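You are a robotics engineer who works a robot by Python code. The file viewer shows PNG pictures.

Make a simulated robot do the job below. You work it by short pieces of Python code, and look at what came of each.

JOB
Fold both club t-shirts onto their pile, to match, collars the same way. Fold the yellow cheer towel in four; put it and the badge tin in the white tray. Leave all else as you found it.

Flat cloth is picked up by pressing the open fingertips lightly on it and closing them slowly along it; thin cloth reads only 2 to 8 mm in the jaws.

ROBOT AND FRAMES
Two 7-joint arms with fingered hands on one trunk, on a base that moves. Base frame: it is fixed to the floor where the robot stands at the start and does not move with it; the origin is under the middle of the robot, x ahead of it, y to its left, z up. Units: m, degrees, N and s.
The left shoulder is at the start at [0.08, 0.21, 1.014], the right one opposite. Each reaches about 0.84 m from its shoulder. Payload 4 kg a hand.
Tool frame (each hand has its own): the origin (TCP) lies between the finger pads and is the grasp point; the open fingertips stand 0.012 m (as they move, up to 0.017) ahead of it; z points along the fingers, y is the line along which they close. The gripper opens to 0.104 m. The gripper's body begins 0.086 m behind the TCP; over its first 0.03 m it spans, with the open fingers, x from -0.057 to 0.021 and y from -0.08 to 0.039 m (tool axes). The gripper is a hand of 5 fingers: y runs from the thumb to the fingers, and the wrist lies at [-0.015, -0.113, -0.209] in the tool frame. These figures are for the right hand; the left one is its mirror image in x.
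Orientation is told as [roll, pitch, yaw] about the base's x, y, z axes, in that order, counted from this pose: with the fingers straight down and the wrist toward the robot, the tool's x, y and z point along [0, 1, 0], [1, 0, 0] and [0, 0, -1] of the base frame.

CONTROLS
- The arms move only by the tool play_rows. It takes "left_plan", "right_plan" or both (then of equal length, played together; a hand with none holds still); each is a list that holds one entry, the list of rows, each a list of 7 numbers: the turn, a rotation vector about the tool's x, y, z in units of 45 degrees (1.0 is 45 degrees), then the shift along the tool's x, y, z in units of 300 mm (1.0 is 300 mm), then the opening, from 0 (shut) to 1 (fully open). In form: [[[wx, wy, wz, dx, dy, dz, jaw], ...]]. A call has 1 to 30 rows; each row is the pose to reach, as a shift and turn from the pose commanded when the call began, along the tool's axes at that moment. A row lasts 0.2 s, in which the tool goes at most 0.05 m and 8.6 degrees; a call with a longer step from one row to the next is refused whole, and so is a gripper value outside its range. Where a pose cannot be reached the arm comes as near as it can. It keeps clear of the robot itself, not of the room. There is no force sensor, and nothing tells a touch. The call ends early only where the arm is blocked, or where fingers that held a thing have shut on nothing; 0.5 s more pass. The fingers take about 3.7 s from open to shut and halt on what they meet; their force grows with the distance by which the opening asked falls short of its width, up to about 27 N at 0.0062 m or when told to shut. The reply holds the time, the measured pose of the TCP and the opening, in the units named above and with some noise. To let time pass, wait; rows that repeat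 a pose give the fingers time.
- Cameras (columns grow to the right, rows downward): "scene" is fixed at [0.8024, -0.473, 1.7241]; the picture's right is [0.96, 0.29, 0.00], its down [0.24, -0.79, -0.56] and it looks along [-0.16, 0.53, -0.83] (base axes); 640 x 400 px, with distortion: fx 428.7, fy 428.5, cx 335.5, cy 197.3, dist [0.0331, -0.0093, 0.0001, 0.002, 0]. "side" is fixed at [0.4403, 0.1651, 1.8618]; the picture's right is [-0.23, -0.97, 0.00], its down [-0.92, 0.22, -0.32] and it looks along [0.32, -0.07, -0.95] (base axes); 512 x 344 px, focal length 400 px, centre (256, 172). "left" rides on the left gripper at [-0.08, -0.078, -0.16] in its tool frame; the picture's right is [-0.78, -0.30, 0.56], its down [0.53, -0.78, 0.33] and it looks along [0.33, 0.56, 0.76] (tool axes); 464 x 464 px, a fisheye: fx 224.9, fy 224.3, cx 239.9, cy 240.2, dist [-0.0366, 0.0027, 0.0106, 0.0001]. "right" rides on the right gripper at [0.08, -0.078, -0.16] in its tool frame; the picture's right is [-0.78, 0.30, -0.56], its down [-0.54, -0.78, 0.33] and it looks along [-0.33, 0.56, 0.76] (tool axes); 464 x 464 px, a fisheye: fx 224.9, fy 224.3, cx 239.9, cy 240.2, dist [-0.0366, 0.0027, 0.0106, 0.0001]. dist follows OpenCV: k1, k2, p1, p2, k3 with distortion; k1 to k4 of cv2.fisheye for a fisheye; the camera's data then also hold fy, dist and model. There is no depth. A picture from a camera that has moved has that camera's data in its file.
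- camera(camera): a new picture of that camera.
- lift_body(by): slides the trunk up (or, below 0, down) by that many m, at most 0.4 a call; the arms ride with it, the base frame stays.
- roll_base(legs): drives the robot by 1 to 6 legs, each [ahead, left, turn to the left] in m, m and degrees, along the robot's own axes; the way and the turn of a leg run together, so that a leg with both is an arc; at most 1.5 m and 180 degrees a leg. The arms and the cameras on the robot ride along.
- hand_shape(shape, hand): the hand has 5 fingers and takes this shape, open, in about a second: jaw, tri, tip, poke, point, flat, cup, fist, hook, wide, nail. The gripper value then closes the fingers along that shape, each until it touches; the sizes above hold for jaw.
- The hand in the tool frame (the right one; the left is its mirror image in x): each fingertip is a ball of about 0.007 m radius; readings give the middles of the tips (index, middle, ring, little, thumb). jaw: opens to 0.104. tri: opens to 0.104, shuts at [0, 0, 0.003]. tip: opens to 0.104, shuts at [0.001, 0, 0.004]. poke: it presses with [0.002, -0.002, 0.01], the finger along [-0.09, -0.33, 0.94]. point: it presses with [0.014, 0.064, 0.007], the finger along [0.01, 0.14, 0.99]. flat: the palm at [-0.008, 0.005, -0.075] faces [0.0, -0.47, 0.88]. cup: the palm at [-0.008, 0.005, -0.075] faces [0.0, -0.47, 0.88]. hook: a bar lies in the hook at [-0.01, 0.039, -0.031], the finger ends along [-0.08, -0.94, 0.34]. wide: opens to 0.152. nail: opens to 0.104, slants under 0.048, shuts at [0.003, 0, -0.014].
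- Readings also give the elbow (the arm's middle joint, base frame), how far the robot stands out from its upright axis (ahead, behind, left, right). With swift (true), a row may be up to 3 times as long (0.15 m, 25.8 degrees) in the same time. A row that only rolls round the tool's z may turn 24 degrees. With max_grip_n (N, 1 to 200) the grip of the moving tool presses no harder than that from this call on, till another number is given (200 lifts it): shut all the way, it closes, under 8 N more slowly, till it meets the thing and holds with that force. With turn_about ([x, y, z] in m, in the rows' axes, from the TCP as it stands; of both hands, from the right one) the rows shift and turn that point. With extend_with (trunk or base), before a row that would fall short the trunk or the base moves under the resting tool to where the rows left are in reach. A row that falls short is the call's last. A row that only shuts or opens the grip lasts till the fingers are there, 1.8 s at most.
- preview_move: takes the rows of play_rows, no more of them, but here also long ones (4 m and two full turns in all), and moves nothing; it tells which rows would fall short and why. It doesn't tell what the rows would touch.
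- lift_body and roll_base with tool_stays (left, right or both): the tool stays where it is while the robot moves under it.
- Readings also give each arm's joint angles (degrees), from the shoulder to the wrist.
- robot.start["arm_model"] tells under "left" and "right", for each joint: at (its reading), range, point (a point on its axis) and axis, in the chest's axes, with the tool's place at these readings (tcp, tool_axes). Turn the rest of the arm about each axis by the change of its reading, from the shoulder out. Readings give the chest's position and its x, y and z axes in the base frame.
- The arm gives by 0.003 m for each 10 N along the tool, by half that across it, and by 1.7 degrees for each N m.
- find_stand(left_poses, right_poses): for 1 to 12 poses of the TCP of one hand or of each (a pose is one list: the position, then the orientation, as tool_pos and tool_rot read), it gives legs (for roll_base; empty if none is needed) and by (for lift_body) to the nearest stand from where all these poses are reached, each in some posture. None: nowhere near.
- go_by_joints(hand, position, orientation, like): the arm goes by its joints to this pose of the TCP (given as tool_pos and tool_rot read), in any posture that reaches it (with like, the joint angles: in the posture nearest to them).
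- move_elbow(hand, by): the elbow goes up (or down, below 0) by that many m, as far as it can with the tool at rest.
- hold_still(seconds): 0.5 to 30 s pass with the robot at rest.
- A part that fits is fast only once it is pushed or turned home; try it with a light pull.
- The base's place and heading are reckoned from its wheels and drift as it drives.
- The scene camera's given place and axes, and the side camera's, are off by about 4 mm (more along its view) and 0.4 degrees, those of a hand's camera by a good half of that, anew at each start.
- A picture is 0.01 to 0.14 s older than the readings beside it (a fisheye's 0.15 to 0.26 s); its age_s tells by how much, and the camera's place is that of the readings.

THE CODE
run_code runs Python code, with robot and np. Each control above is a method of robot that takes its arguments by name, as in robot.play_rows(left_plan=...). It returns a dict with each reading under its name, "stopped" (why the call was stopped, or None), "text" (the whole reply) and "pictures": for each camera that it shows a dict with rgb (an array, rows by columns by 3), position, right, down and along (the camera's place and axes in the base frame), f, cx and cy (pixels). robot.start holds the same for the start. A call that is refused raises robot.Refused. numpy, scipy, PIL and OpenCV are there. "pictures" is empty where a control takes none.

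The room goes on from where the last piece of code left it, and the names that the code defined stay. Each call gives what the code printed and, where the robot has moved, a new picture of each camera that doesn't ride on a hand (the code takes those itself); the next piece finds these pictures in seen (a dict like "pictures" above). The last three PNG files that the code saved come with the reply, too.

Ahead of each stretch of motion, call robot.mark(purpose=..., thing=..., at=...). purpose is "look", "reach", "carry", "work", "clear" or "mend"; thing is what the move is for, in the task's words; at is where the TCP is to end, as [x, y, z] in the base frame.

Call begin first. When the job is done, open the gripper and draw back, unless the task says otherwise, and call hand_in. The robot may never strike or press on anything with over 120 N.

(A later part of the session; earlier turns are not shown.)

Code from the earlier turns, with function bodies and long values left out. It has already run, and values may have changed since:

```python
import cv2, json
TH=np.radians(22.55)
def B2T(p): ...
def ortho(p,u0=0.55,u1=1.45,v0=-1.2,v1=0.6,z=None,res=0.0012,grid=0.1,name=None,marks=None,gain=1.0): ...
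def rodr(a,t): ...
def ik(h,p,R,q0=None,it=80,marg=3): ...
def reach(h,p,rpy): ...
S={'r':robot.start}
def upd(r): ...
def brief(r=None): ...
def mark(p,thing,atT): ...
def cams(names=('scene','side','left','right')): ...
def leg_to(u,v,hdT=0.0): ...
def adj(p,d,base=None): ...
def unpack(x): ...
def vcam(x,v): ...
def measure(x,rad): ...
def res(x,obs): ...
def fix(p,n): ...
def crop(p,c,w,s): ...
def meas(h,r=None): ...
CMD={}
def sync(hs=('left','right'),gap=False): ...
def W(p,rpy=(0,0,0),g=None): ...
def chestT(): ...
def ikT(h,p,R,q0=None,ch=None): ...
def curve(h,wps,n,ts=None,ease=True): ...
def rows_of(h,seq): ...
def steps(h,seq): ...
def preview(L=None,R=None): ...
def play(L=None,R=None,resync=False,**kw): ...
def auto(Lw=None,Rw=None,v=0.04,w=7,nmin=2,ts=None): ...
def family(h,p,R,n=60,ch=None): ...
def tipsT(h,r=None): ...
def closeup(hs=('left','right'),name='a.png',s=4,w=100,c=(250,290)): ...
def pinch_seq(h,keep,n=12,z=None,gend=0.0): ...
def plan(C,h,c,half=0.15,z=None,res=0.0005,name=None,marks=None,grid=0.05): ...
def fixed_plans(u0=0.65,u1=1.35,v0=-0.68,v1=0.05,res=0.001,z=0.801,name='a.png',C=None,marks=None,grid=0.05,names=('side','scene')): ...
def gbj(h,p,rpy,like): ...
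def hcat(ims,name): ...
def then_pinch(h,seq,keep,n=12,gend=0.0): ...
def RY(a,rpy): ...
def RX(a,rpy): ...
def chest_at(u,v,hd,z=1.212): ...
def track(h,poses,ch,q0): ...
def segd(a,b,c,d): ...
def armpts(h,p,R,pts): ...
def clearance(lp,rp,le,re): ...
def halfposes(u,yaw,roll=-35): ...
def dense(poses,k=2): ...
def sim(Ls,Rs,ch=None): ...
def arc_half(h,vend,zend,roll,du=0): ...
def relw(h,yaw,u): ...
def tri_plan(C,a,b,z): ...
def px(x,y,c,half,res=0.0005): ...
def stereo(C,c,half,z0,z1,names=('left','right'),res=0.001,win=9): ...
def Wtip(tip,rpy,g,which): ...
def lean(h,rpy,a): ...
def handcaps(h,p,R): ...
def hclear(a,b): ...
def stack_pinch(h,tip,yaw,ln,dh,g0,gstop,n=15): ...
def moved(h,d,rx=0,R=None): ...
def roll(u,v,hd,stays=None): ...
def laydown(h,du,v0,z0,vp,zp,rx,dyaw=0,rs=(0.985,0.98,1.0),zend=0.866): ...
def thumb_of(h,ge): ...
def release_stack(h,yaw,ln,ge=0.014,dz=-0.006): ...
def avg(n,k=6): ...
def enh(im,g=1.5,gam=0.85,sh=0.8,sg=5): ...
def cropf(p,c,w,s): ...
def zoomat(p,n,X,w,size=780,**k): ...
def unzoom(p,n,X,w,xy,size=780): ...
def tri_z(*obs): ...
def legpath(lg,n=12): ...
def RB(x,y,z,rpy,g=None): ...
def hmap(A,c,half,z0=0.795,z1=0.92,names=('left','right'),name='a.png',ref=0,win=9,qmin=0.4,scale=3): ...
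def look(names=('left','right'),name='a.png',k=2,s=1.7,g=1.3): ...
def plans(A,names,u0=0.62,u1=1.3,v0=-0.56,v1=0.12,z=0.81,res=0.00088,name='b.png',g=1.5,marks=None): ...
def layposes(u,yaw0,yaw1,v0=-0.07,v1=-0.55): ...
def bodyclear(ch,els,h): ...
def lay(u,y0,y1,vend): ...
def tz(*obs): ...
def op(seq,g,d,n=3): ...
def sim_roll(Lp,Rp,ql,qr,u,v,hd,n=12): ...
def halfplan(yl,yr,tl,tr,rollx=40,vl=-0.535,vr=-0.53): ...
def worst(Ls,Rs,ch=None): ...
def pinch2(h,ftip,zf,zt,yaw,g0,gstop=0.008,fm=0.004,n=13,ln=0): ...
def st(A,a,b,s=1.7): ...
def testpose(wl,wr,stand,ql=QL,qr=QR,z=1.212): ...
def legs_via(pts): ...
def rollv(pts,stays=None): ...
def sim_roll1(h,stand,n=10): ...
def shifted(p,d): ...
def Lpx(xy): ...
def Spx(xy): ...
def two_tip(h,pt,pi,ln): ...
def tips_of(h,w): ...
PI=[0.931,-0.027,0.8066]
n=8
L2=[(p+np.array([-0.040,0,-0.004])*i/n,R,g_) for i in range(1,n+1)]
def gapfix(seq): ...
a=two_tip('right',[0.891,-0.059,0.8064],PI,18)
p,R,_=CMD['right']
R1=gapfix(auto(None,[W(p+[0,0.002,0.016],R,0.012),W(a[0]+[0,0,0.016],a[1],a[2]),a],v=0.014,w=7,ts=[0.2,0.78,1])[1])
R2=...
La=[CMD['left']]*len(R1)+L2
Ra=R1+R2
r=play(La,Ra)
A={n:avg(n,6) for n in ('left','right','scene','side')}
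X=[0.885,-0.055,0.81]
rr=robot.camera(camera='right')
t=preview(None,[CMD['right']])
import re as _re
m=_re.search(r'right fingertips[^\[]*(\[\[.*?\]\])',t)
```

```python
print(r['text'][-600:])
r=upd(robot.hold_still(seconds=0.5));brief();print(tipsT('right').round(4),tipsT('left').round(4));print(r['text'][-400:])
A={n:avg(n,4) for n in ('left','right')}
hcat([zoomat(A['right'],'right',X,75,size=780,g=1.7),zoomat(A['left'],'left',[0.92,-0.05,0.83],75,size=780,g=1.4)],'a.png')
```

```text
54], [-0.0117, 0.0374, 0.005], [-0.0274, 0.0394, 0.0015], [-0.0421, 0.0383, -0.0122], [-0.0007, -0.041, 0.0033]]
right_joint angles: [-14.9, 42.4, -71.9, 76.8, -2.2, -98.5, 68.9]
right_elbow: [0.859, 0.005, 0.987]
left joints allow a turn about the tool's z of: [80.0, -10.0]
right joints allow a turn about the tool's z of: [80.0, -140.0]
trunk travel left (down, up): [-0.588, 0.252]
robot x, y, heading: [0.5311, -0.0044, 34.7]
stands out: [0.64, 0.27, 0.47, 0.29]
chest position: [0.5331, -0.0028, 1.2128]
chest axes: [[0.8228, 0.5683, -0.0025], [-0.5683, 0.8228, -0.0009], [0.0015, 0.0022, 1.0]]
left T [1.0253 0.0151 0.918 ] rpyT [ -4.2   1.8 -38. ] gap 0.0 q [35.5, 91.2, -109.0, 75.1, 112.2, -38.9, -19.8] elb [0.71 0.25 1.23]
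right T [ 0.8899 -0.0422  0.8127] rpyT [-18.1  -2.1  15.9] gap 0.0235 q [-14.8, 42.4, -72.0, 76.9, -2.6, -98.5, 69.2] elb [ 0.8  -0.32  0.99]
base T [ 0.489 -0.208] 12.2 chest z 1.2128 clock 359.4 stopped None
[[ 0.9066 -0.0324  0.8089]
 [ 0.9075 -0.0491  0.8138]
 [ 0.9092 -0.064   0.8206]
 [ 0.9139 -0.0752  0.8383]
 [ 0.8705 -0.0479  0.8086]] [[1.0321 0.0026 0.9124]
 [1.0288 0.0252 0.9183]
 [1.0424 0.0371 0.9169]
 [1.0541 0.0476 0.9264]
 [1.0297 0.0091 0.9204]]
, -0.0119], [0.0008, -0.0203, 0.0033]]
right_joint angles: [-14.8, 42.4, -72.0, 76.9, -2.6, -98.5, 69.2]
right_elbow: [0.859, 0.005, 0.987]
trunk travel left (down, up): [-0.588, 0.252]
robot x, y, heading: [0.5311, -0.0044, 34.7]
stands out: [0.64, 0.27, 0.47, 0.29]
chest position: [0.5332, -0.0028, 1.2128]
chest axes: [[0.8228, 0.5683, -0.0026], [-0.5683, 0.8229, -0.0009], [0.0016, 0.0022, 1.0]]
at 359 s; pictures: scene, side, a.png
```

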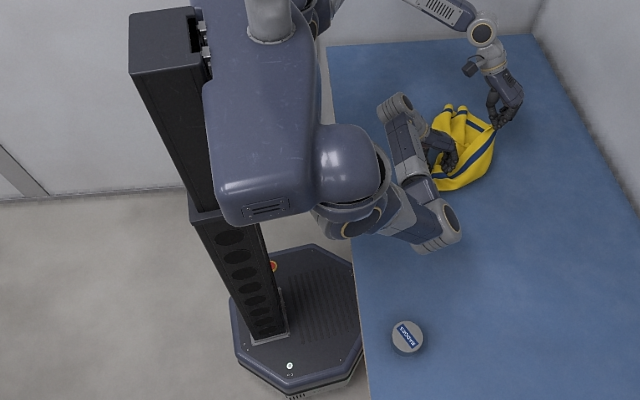

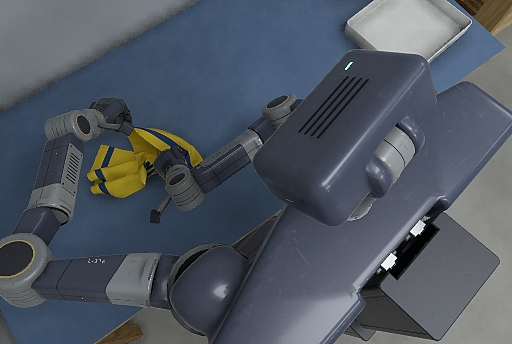

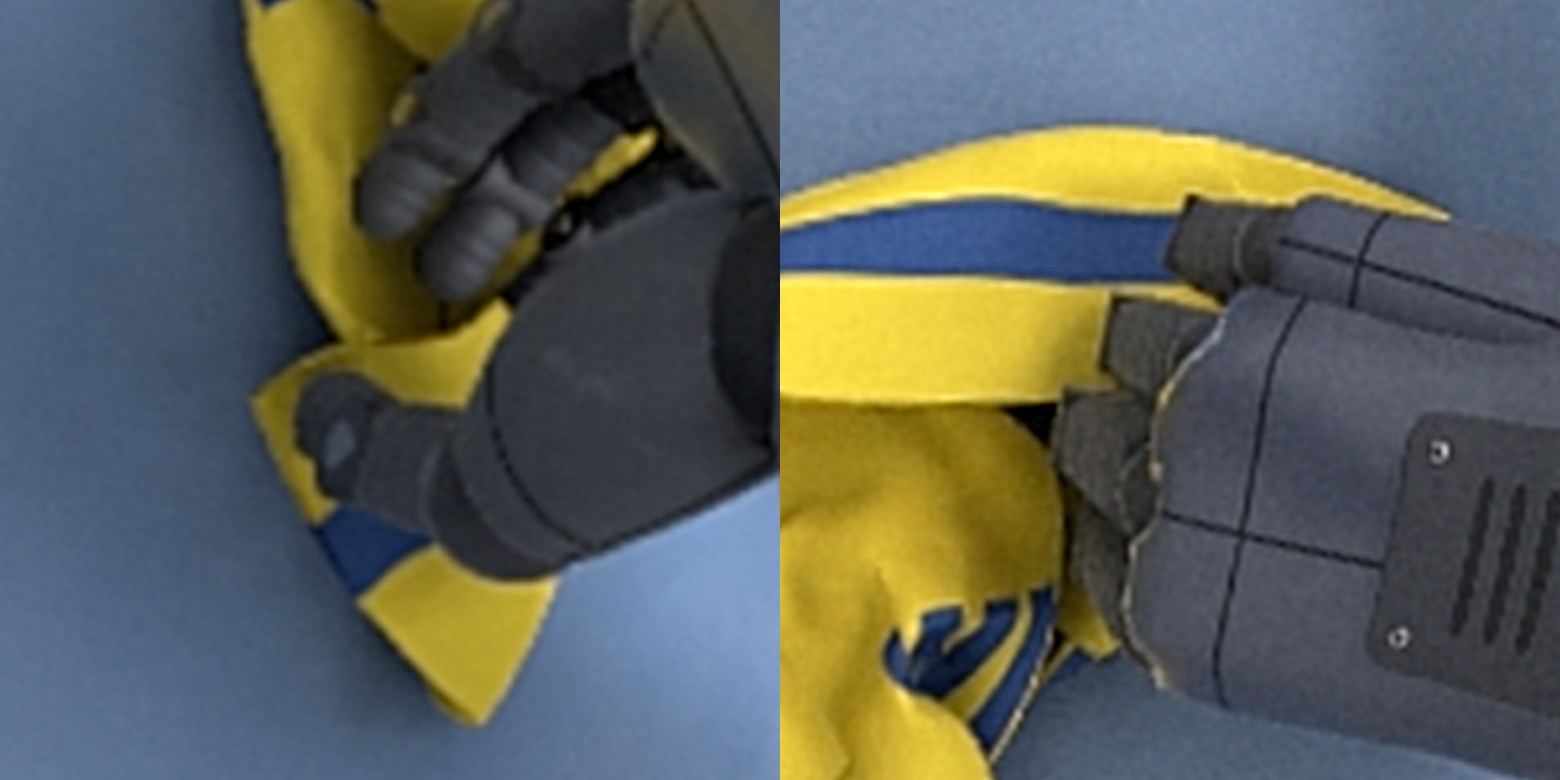

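```python
def tpose(h,th,zf,yaw,g,ln=0,gstop=0.006):
    ge=max(g,gstop);pt=-np.degrees(np.arcsin((zf-th[2]+0.001)/(ge+0.016)))
    w=Wtip(th,lean(h,(0,pt,yaw),ln),ge,'thumb');return (w[0],w[1],g)
p,R,_=CMD['right'];CMD['right']=(p,R,0.0235)
th=np.array([0.8705,-0.048,0.8066])
Rs=[tpose('right',th,0.811,15,0.028,-16),tpose('right',th,0.818,12,0.033,-13),tpose('right',th,0.824,6,0.038,-10),tpose('right',th,0.827,-1,0.043,-7),tpose('right',th,0.827,-8,0.043,-4),tpose('right',th,0.824,-14,0.043,-2),tpose('right',th,0.818,-18,0.043,0),tpose('right',th,0.8128,-18,0.043,0)]
n0=len(Rs)
for i,g_ in enumerate((0.038,0.033,0.028,0.023,0.018,0.013,0.0,0.0,0.0)):
    f=min(1,(i+1)/8);gm=[0.038,0.033,0.028,0.023,0.018,0.013,0.008,0.004,0.004][i]
    w=tpose('right',th+[0.007*f,-0.002*f,0.004*f*f],0.8128+0.002*f*f,-18,gm);Rs.append((w[0],w[1],g_))
p,R,g_=CMD['left'];d=np.array([-0.040,-0.008,-0.010])
Ls=[(p+d*np.clip((i-4)/(len(Rs)-7),0,1),R,g_) for i in range(len(Rs))]
print(steps('right',Rs),min(hclear(x,y) for x,y in zip(Ls,Rs)),min(w[1] for w in worst(Ls,Rs)));sim(Ls,Rs);t=preview(Ls,Rs);print(t[:100])
for w in Rs[::2]:print(tips_of('right',(w[0],w[1],max(w[2],0.004))).tolist())
```

```text
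(np.float64(0.004219125100271116), np.float64(8.513490333801025)) 0.08166171841934333 0.067
left err 0.0002 margin 31 lowest elbow [0.71 0.25 1.22] end q [  39.   93. -113.   85.  108.  -33.  -12.] elb [0.7  0.26 1.24]
right err 0.0002 margin 7 lowest elbow [ 0.77 -0.32  0.97] end q [ -21.   37.  -65.   75.  -16. -108.  103.] elb [ 0.77 -0.32  0.97]
clear 0.067
every row is in reach
left fingertips at the last pose, as now bent (base frame): [[0.919, 0.375, 0.
[[0.9116, -0.0313, 0.8094], [0.9152, -0.0472, 0.8141], [0.9191, -0.062, 0.8226], [0.8705, -0.048, 0.8066]]
[[0.9211, -0.0369, 0.8231], [0.9218, -0.0537, 0.8259], [0.9221, -0.0698, 0.8327], [0.8705, -0.048, 0.8066]]
[[0.9263, -0.0499, 0.8267], [0.9235, -0.0666, 0.8278], [0.9202, -0.083, 0.833], [0.8705, -0.048, 0.8066]]
[[0.9274, -0.0602, 0.818], [0.9222, -0.0764, 0.818], [0.917, -0.0926, 0.8221], [0.8705, -0.048, 0.8066]]
[[0.9243, -0.0591, 0.8128], [0.919, -0.0753, 0.8128], [0.9142, -0.0916, 0.8169], [0.8714, -0.0482, 0.8067]]
[[0.9165, -0.0565, 0.8131], [0.9112, -0.0727, 0.8131], [0.9063, -0.089, 0.8172], [0.8731, -0.0488, 0.8072]]
[[0.9087, -0.0539, 0.8136], [0.9034, -0.0701, 0.8136], [0.8984, -0.0863, 0.8177], [0.8749, -0.0492, 0.8082]]
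[[0.899, -0.0507, 0.8139], [0.8938, -0.0669, 0.8139], [0.8886, -0.0831, 0.818], [0.8785, -0.0504, 0.8101]]
[[0.899, -0.0507, 0.8146], [0.8937, -0.0668, 0.8146], [0.8885, -0.083, 0.8187], [0.8784, -0.0503, 0.8108]]
at 359 s; pictures: scene, side
```

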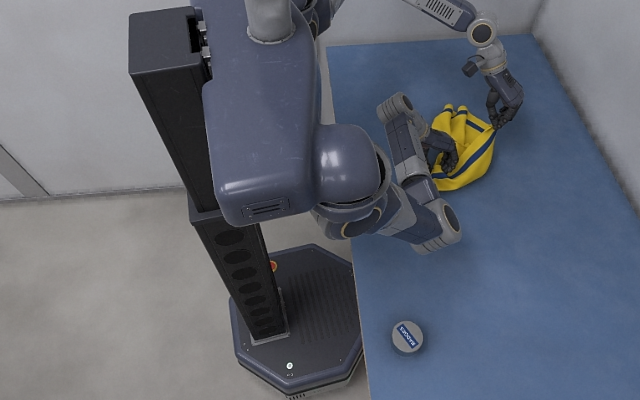

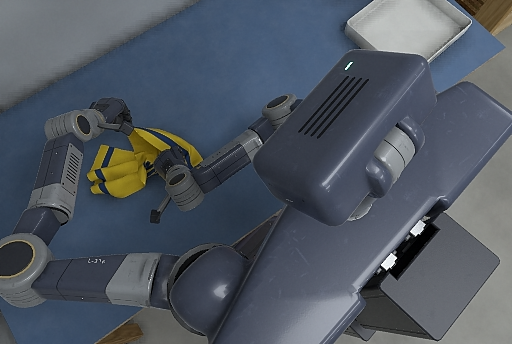

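```python
mark('mend','yellow cheer towel',Rs[-1][0])
r=play(Ls[:n0],Rs[:n0]);brief();print(tipsT('right').round(4))
A={n:avg(n,3) for n in ('right','left','scene')}
hcat([zoomat(A['right'],'right',[0.895,-0.055,0.81],65,size=780,g=1.7),zoomat(A['scene'],'scene',[0.9,-0.08,0.81],35,size=780,g=1.4)],'a.png')
```

```text
left T [1.0134 0.0121 0.9157] rpyT [ -4.2   1.8 -38. ] gap 0.0 q [36.8, 91.8, -109.9, 78.5, 110.7, -37.3, -17.4] elb [0.71 0.25 1.23]
right T [ 0.8982 -0.0568  0.8143] rpyT [  0.   -7.1 -17.8] gap 0.0308 q [-17.2, 37.1, -63.4, 76.9, -10.9, -105.7, 99.9] elb [ 0.77 -0.33  0.97]
base T [ 0.489 -0.208] 12.2 chest z 1.2122 clock 362.2 stopped None
[[ 0.921  -0.058   0.8134]
 [ 0.9163 -0.0741  0.8136]
 [ 0.9066 -0.0897  0.8162]
 [ 0.9025 -0.1032  0.8289]
 [ 0.8777 -0.0509  0.8091]]
at 362 s; pictures: scene, side, a.png
```

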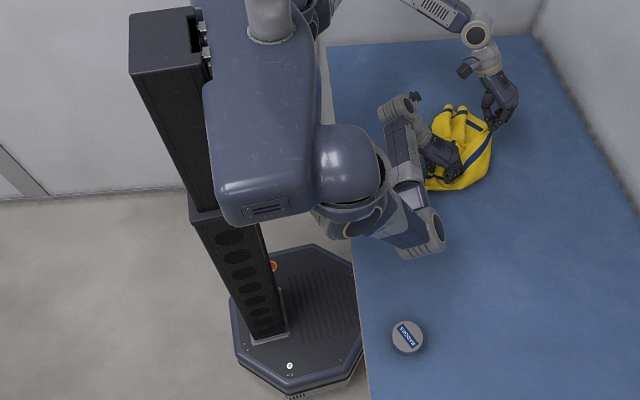

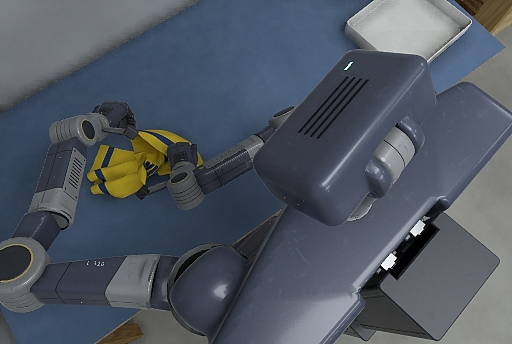

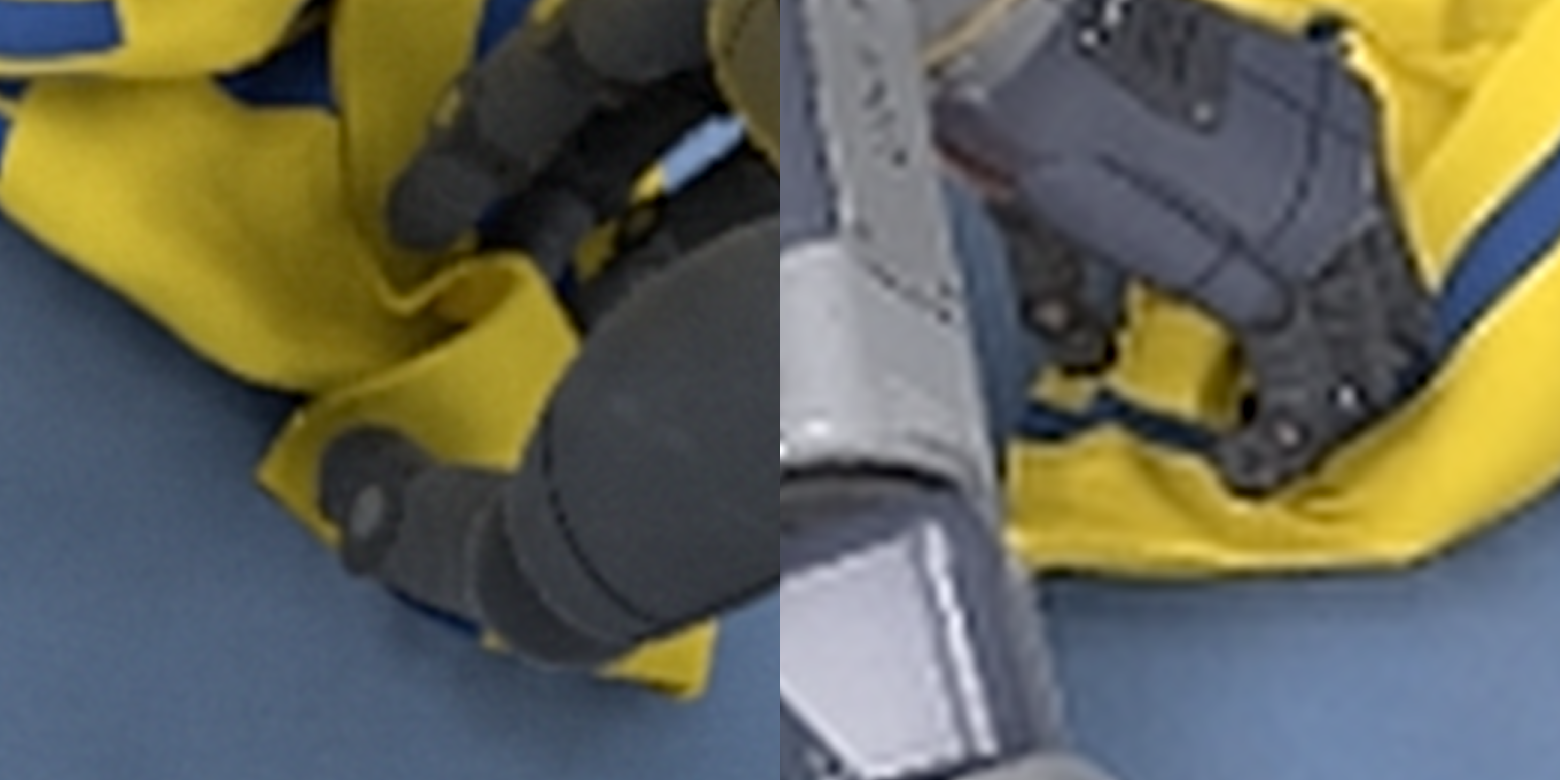

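```python
th=np.array([0.8765,-0.050,0.8068]);Rs=[]
for i,(g_,gm) in enumerate(((0.026,0.026),(0.021,0.021),(0.016,0.016),(0.0,0.011),(0.0,0.006),(0.0,0.004),(0.0,0.004))):
    f=min(1,(i+1)/6)
    w=tpose('right',th+[0.005*f,-0.002*f,0.006*f*f],0.8135+0.002*f*f,-18,gm);Rs.append((w[0],w[1],g_))
p,R,g_=CMD['left'];d=np.array([-0.022,-0.005,-0.006])
Ls=[(p+d*min(1,(i+1)/5),R,g_) for i in range(len(Rs))]
print(steps('right',Rs),preview(Ls,Rs)[:30])
r=play(Ls,Rs);brief();print(tipsT('right').round(4));pr_=CMD['right'][0]
A={n:avg(n,4) for n in ('right','left','scene')}
hcat([zoomat(A['right'],'right',pr_,60,size=780,g=1.7),zoomat(A['scene'],'scene',[0.89,-0.08,0.81],30,size=780,g=1.4)],'a.png')
```

```text
(np.float64(0.0018588618667489119), np.float64(3.4003273486816696)) every row is in reach
left fin
left T [0.992  0.0071 0.9097] rpyT [ -4.2   1.8 -38. ] gap 0.0 q [38.9, 92.6, -111.8, 84.0, 107.6, -34.4, -13.3] elb [0.7  0.26 1.23]
right T [ 0.8909 -0.0551  0.8187] rpyT [  0.1  -9.8 -17.8] gap 0.0057 q [-19.1, 37.0, -64.2, 76.9, -13.1, -107.7, 101.3] elb [ 0.77 -0.32  0.97]
base T [ 0.489 -0.208] 12.2 chest z 1.2122 clock 364.2 stopped None
[[ 0.9038 -0.051   0.8164]
 [ 0.8961 -0.0692  0.8163]
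 [ 0.8882 -0.0835  0.8188]
 [ 0.884  -0.0969  0.8325]
 [ 0.8916 -0.0542  0.8205]]
at 365 s; pictures: scene, side, a.png
```

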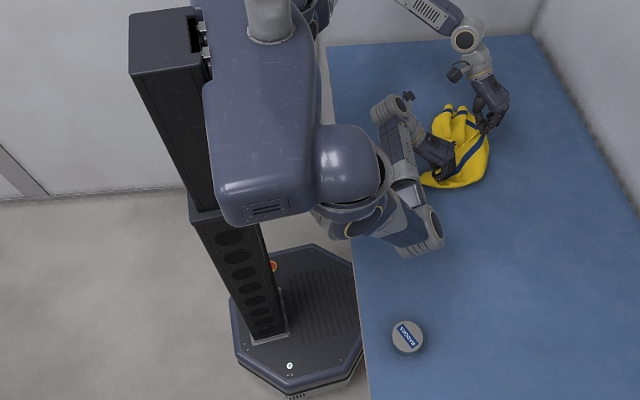

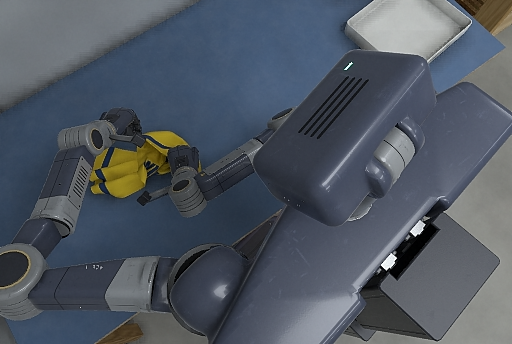

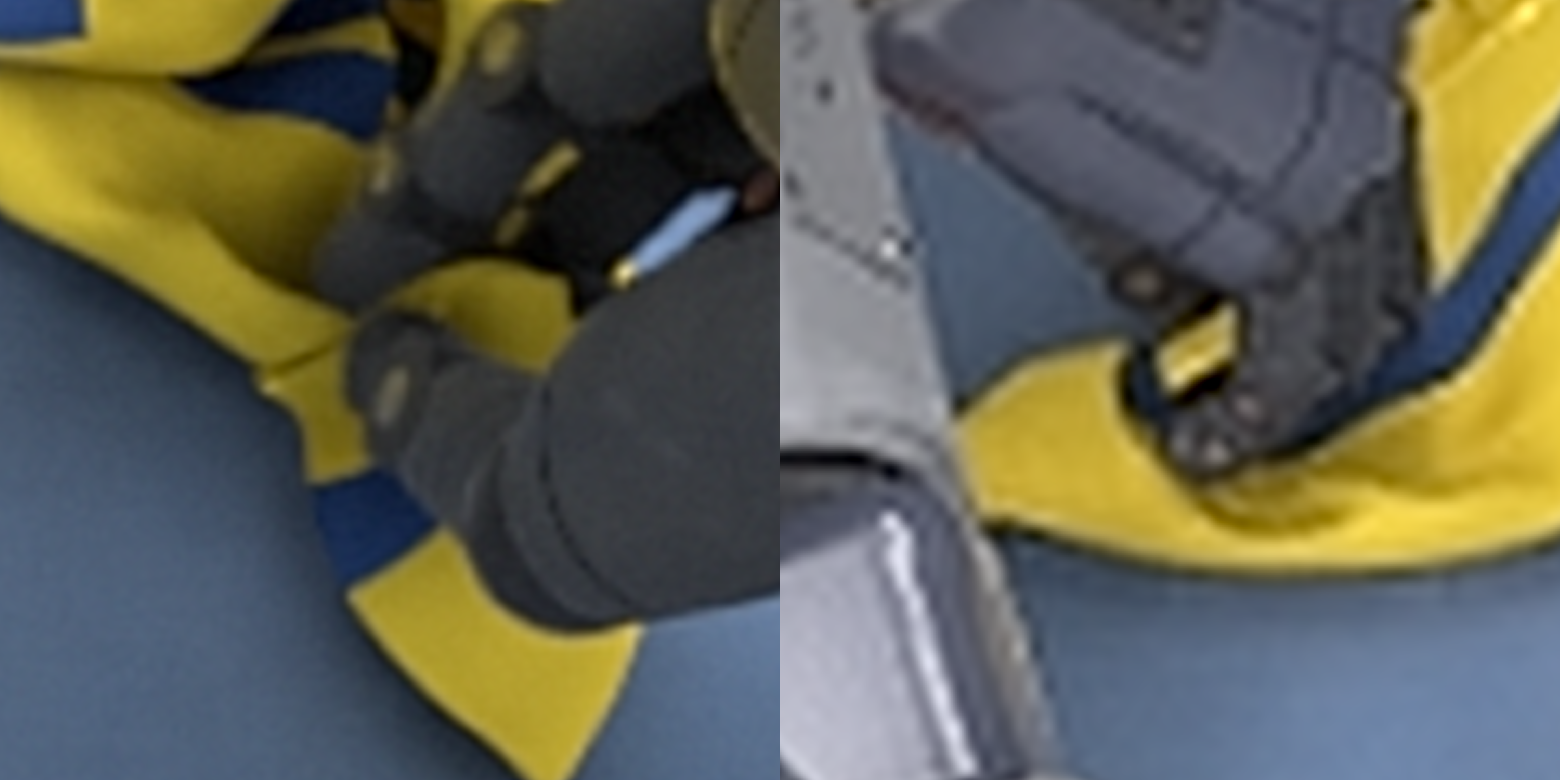

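```python
def RBR(x,y,z,yaw,ry=0,g=None):
    """robot frame: hand turned by yaw, then tilted about the robot's left axis (ry<0: fingers point ahead)"""
    b=S['r']['robot x, y, heading'];o=B2T([b[0],b[1],0]);Rz=rodr([0,0,1],np.radians(b[2])-TH)
    return W(o+Rz@np.array([x,y,z]),Rz@RY(ry,(0,0,yaw)),g)
def toRB(p):
    b=S['r']['robot x, y, heading'];o=B2T([b[0],b[1],0]);Rz=rodr([0,0,1],np.radians(b[2])-TH);return Rz.T@(np.array(p)-o)
print(toRB(CMD['left'][0]),toRB(CMD['right'][0]))
Lw=[RBR(0.535,0.115,0.965,-48,-2),RBR(0.52,0.095,1.07,-44,-12),RBR(0.49,0.077,1.21,-38,-28)]
Rw=[RBR(0.442,0.018,0.905,-10,-6),RBR(0.478,-0.05,1.05,22,-14),RBR(0.49,-0.077,1.21,46,-28)]
Ls,Rs=auto(Lw,Rw,v=0.03,w=6,ts=[0.25,0.58,1])
print(len(Ls),[round(float(np.linalg.norm(a[0]-b[0])),3) for a,b in zip(Ls,Rs)]);print([round(float(hclear(a,b)),3) for a,b in zip(Ls,Rs)],min(w[1] for w in worst(Ls,Rs)));sim(Ls,Rs);t=preview(Ls,Rs);print(t[:200])
```

```text
[0.53724285 0.10460356 0.909     ] [0.42561402 0.06440293 0.81760727]
23 [0.149, 0.148, 0.147, 0.147, 0.147, 0.147, 0.147, 0.148, 0.148, 0.149, 0.15, 0.152, 0.152, 0.153, 0.154, 0.154, 0.155, 0.156, 0.156, 0.156, 0.155, 0.155, 0.154]
[0.083, 0.08, 0.073, 0.063, 0.051, 0.041, 0.032, 0.03, 0.03, 0.033, 0.039, 0.047, 0.056, 0.06, 0.064, 0.068, 0.073, 0.077, 0.081, 0.084, 0.087, 0.087, 0.086] 0.032
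left err 0.0003 margin 3 lowest elbow [0.7  0.26 1.24] end q [ 56. 121. -71. 116.  77. -49.  40.] elb [0.6  0.27 1.36]
right err 0.0003 margin 8 lowest elbow [ 0.78 -0.36  0.96] end q [ 27.  76. -37. 114.  54. -96.   5.] elb [ 0.88 -0.48  1.12]
clear 0.032
every row is in reach
left fingertips at the last pose, as now bent (base frame): [[0.904, 0.333, 1.208], [0.887, 0.347, 1.213], [0.89, 0.364, 1.218], [0.887, 0.374, 1.234], [0.895, 0.334, 1.215]]
rig
at 365 s; pictures: scene, side
```

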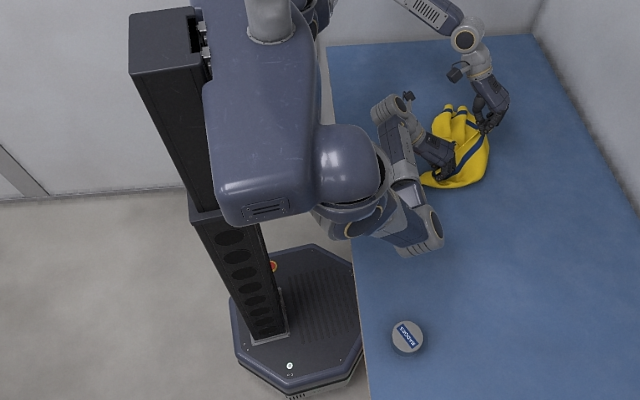

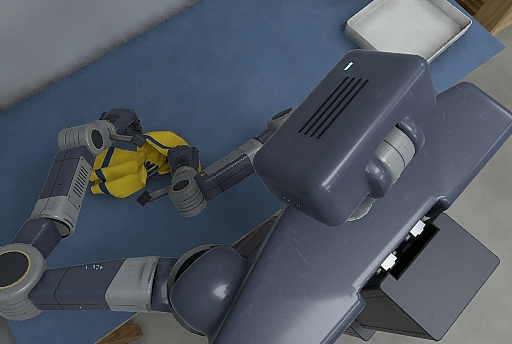

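```python
mark('work','yellow cheer towel',Ls[-1][0])
r=play(Ls,Rs);brief();print(r['text'][-120:])
A=look(('left','right'),'a.png',k=1,g=1.2)
```

```text
left T [ 0.9507 -0.0294  1.2097] rpyT [ 18.1 -21.6 -29.6] gap 0.0 q [42.8, 93.6, -55.4, 116.3, 63.4, -77.7, 27.9] elb [0.68 0.27 1.22]
right T [ 0.9843 -0.1803  1.2103] rpyT [-20.8 -19.3  61.6] gap 0.0 q [26.4, 75.5, -36.8, 114.0, 53.5, -96.4, 5.7] elb [ 0.89 -0.48  1.12]
base T [ 0.489 -0.208] 12.2 chest z 1.2127 clock 371.4 stopped None
on: [0.5339, -0.0034, 1.2127]
chest axes: [[0.8228, 0.5683, -0.0028], [-0.5683, 0.8228, -0.0002], [0.0022, 0.0017, 1.0]]
at 372 s; pictures: scene, side, a.png
```

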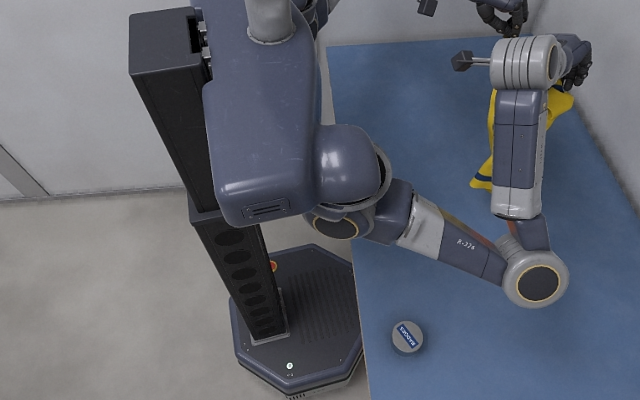

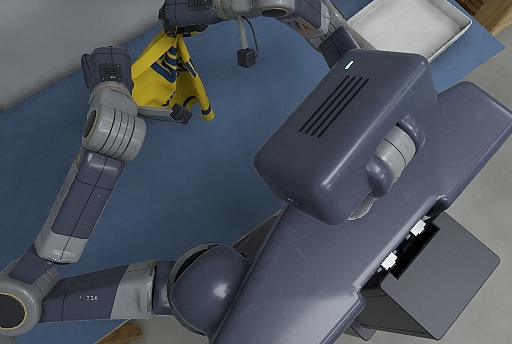

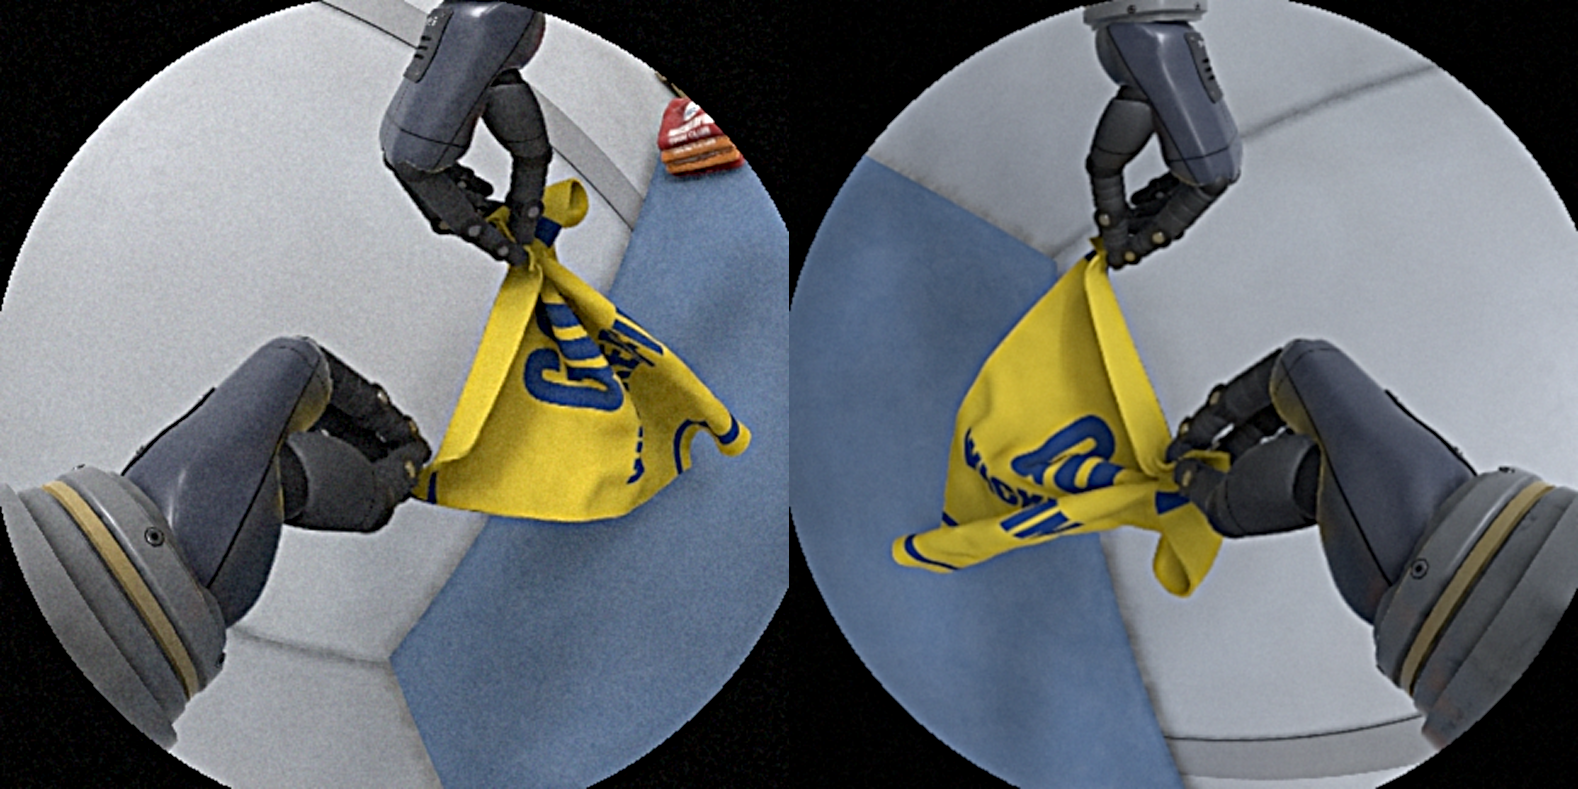

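```python
A={n:avg(n,4) for n in ('right','left','side','scene')};pr_=CMD['right'][0]
hcat([zoomat(A['right'],'right',pr_+[0,0,-0.015],65,size=780,g=1.5),zoomat(A['left'],'left',pr_+[0,0,-0.015],55,size=780,g=1.4)],'a.png')
hcat([enh(cv2.resize(A[h]['rgb'].astype(np.float32),None,fx=1.7,fy=1.7,interpolation=cv2.INTER_CUBIC),g=1.2) for h in ('left','right')],'b.png')
hcat([zoomat(A['side'],'side',[0.97,-0.13,1.05],75,size=780,g=1.4),zoomat(A['scene'],'scene',[0.97,-0.13,1.05],100,size=780,g=1.3)],'c.png')
print(S['r']['right_fingertips'])
```

```text
[[0.0099, 0.0099, 0.0051], [-0.0118, 0.0049, 0.0036], [-0.0273, 0.0001, 0.0005], [-0.0436, 0.0016, -0.0111], [0.003, 0.0015, -0.0009]]
at 374 s; pictures: a.png, b.png, c.png
```

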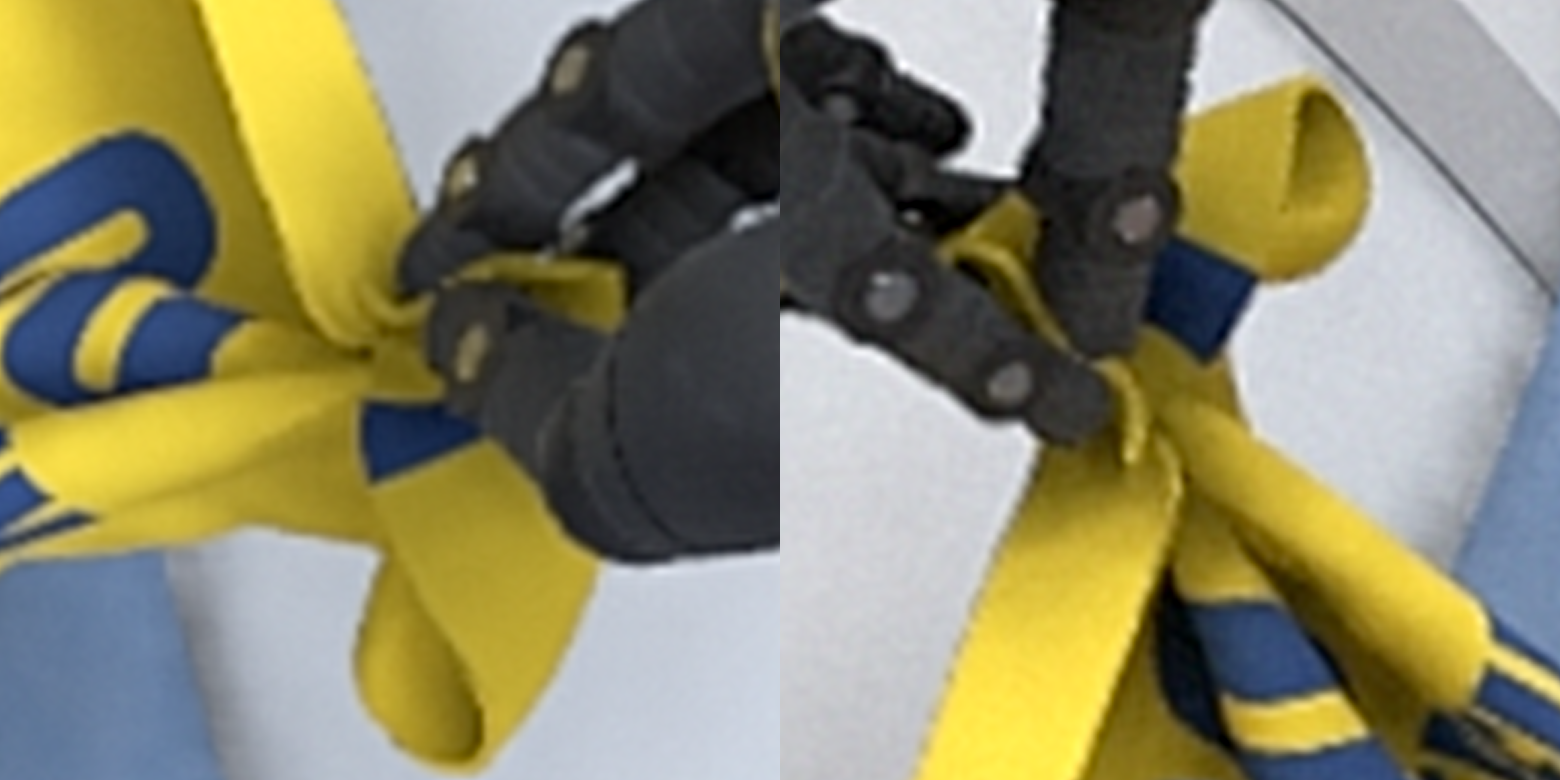

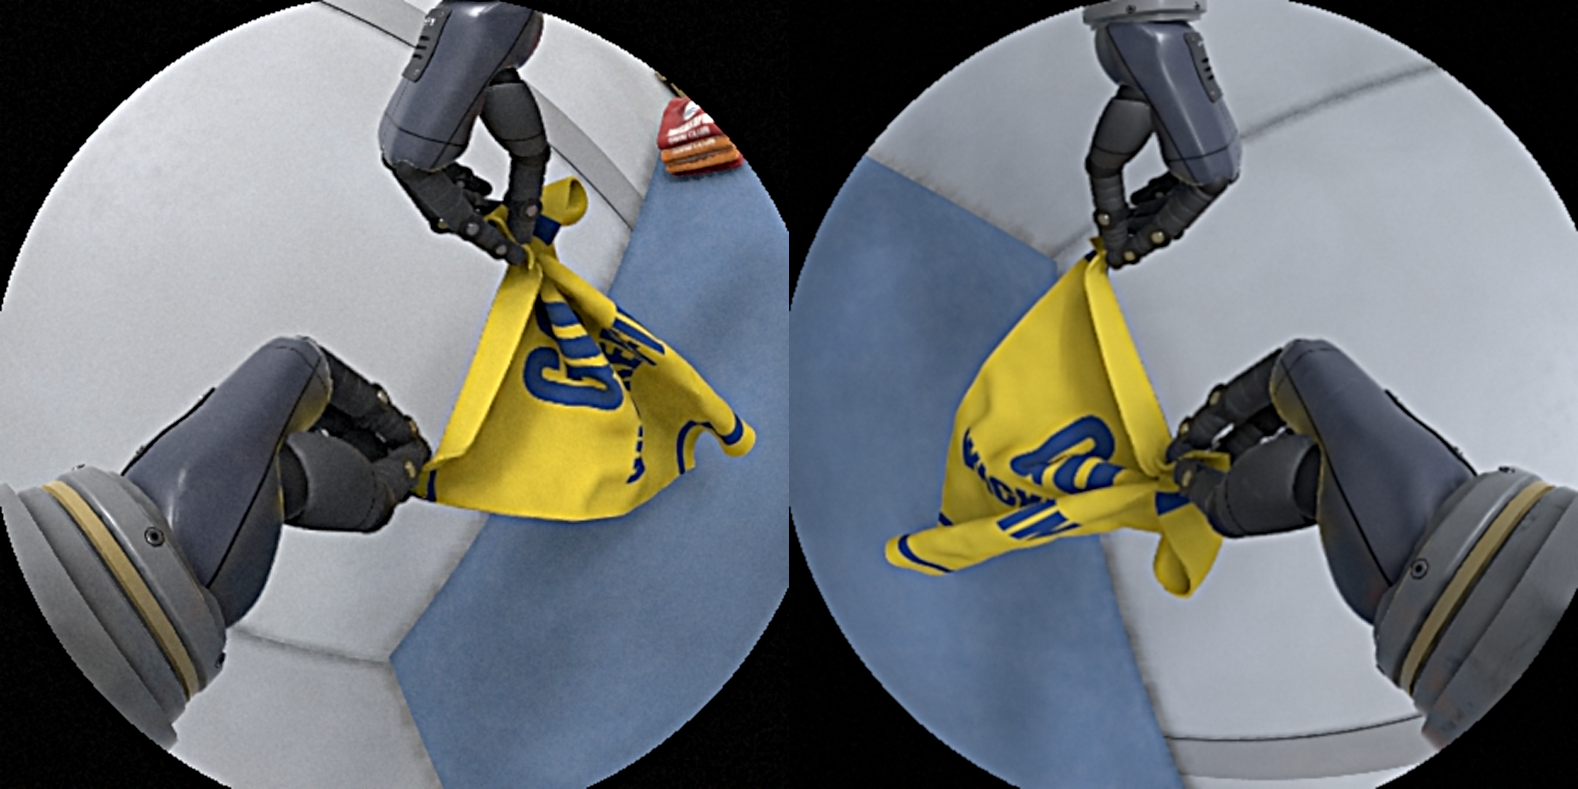

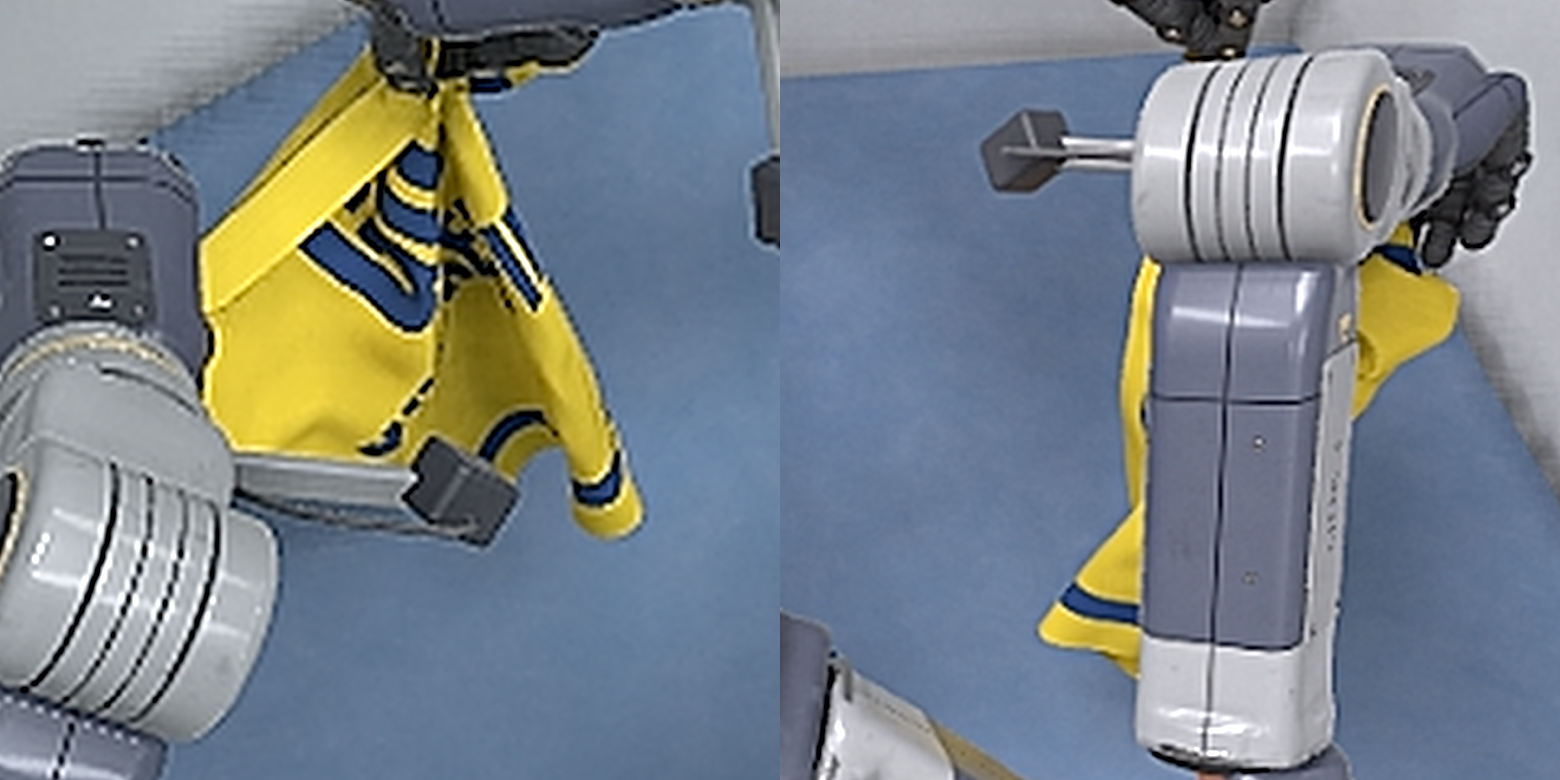

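```python
mark('mend','yellow cheer towel',CMD['right'][0])
r=play(None,[CMD['right']]*2,max_grip_n=1);brief();print(S['r']['right_fingertips'],S['r']['left_fingertips'])
A={n:avg(n,1) for n in ('right','left')}
hcat([zoomat(A['right'],'right',pr_+[0,0,-0.015],90,size=780,g=1.5),zoomat(A['left'],'left',pr_+[0,0,-0.03],85,size=780,g=1.4)],'a.png')
```

```text
left T [ 0.9507 -0.0294  1.2097] rpyT [ 18.1 -21.6 -29.6] gap 0.0 q [42.8, 93.6, -55.4, 116.3, 63.4, -77.7, 27.9] elb [0.68 0.27 1.22]
right T [ 0.9843 -0.1803  1.2104] rpyT [-20.8 -19.3  61.6] gap 0.0 q [26.4, 75.5, -36.8, 114.0, 53.5, -96.4, 5.7] elb [ 0.89 -0.48  1.12]
base T [ 0.489 -0.208] 12.2 chest z 1.2127 clock 374.8 stopped None
[[0.0067, 0.0109, 0.0062], [-0.0121, 0.0051, 0.0037], [-0.0273, 0.0001, 0.0005], [-0.0436, 0.0016, -0.0111], [0.003, -0.0002, -0.0004]] [[-0.0055, 0.012, 0.0049], [0.0101, -0.0035, -0.0009], [0.0279, -0.0001, -0.0009], [0.0426, 0.0024, -0.0116], [-0.0025, 0.0075, -0.0036]]
at 375 s; pictures: scene, side, a.png
```

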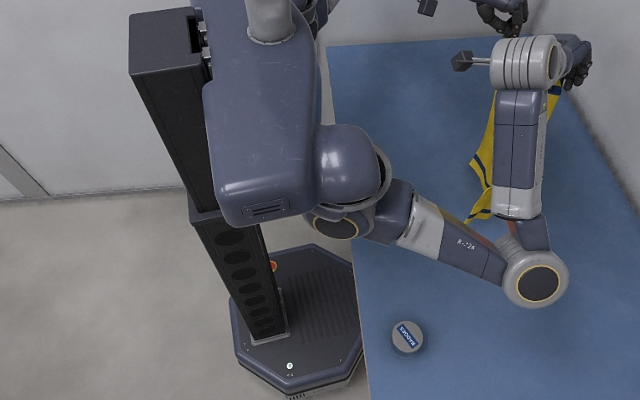

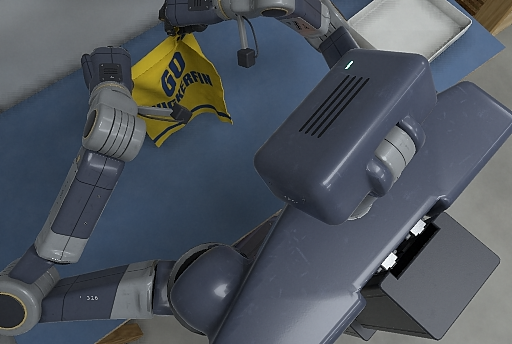

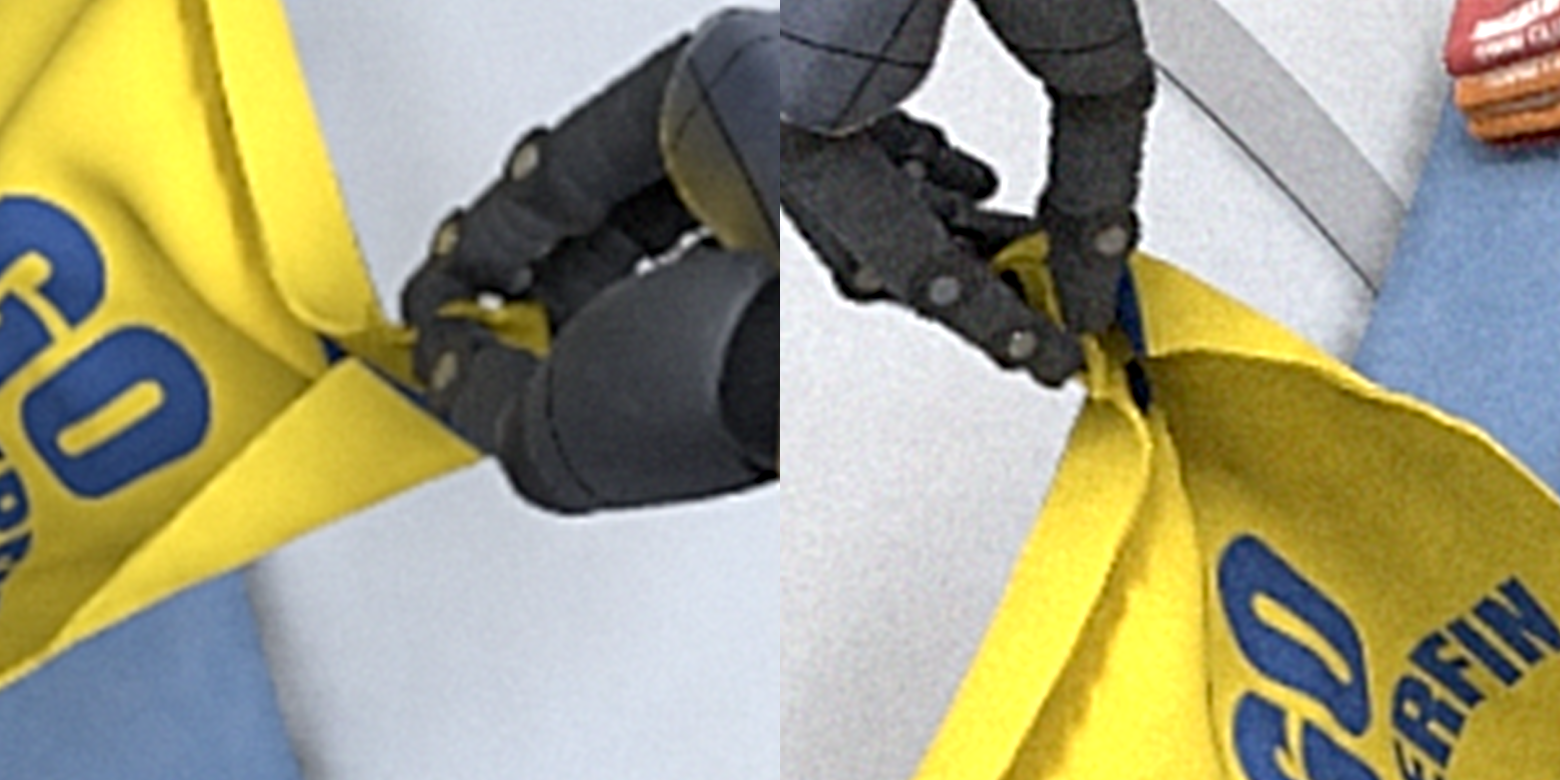

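```python
r=play(None,[CMD['right']],max_grip_n=200);brief();print(S['r']['right_fingertips'])
```

```text
left T [ 0.9508 -0.0295  1.2097] rpyT [ 18.1 -21.6 -29.6] gap 0.0 q [42.8, 93.6, -55.4, 116.3, 63.4, -77.7, 27.9] elb [0.68 0.27 1.22]
right T [ 0.9843 -0.1804  1.2104] rpyT [-20.8 -19.3  61.6] gap 0.0 q [26.4, 75.5, -36.8, 114.0, 53.5, -96.4, 5.6] elb [ 0.89 -0.48  1.12]
base T [ 0.489 -0.208] 12.2 chest z 1.2127 clock 379.1 stopped None
[[0.0041, 0.0072, 0.005], [-0.0121, 0.0051, 0.0037], [-0.0283, -0.0014, 0.0002], [-0.0436, 0.0016, -0.0111], [0.0014, -0.0052, 0.0033]]
at 379 s; pictures: scene, side
```

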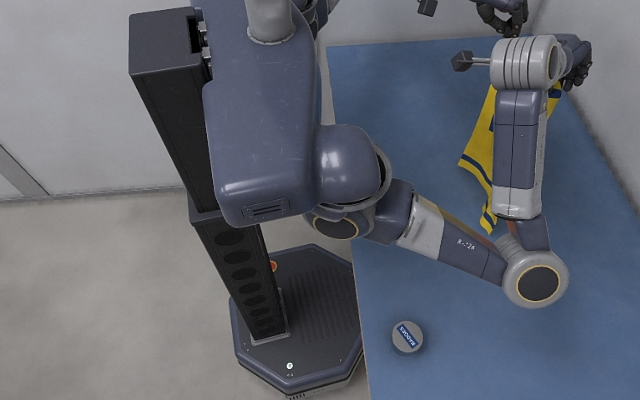

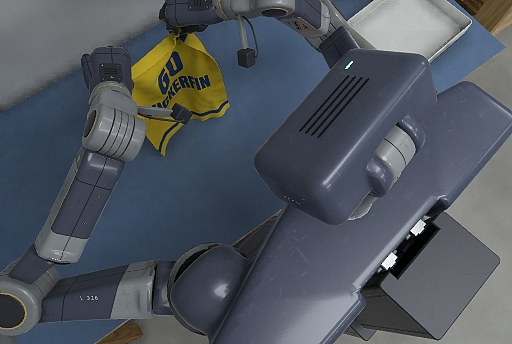

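```python
A=look(('left','right'),'a.png',k=3,g=1.2)
B={n:avg(n,3) for n in ('side','scene')}
hcat([zoomat(B['side'],'side',[0.97,-0.13,1.0],75,size=780,g=1.4),zoomat(B['scene'],'scene',[0.97,-0.13,1.0],110,size=780,g=1.3)],'c.png')
```

```text
at 381 s; pictures: a.png, c.png
```

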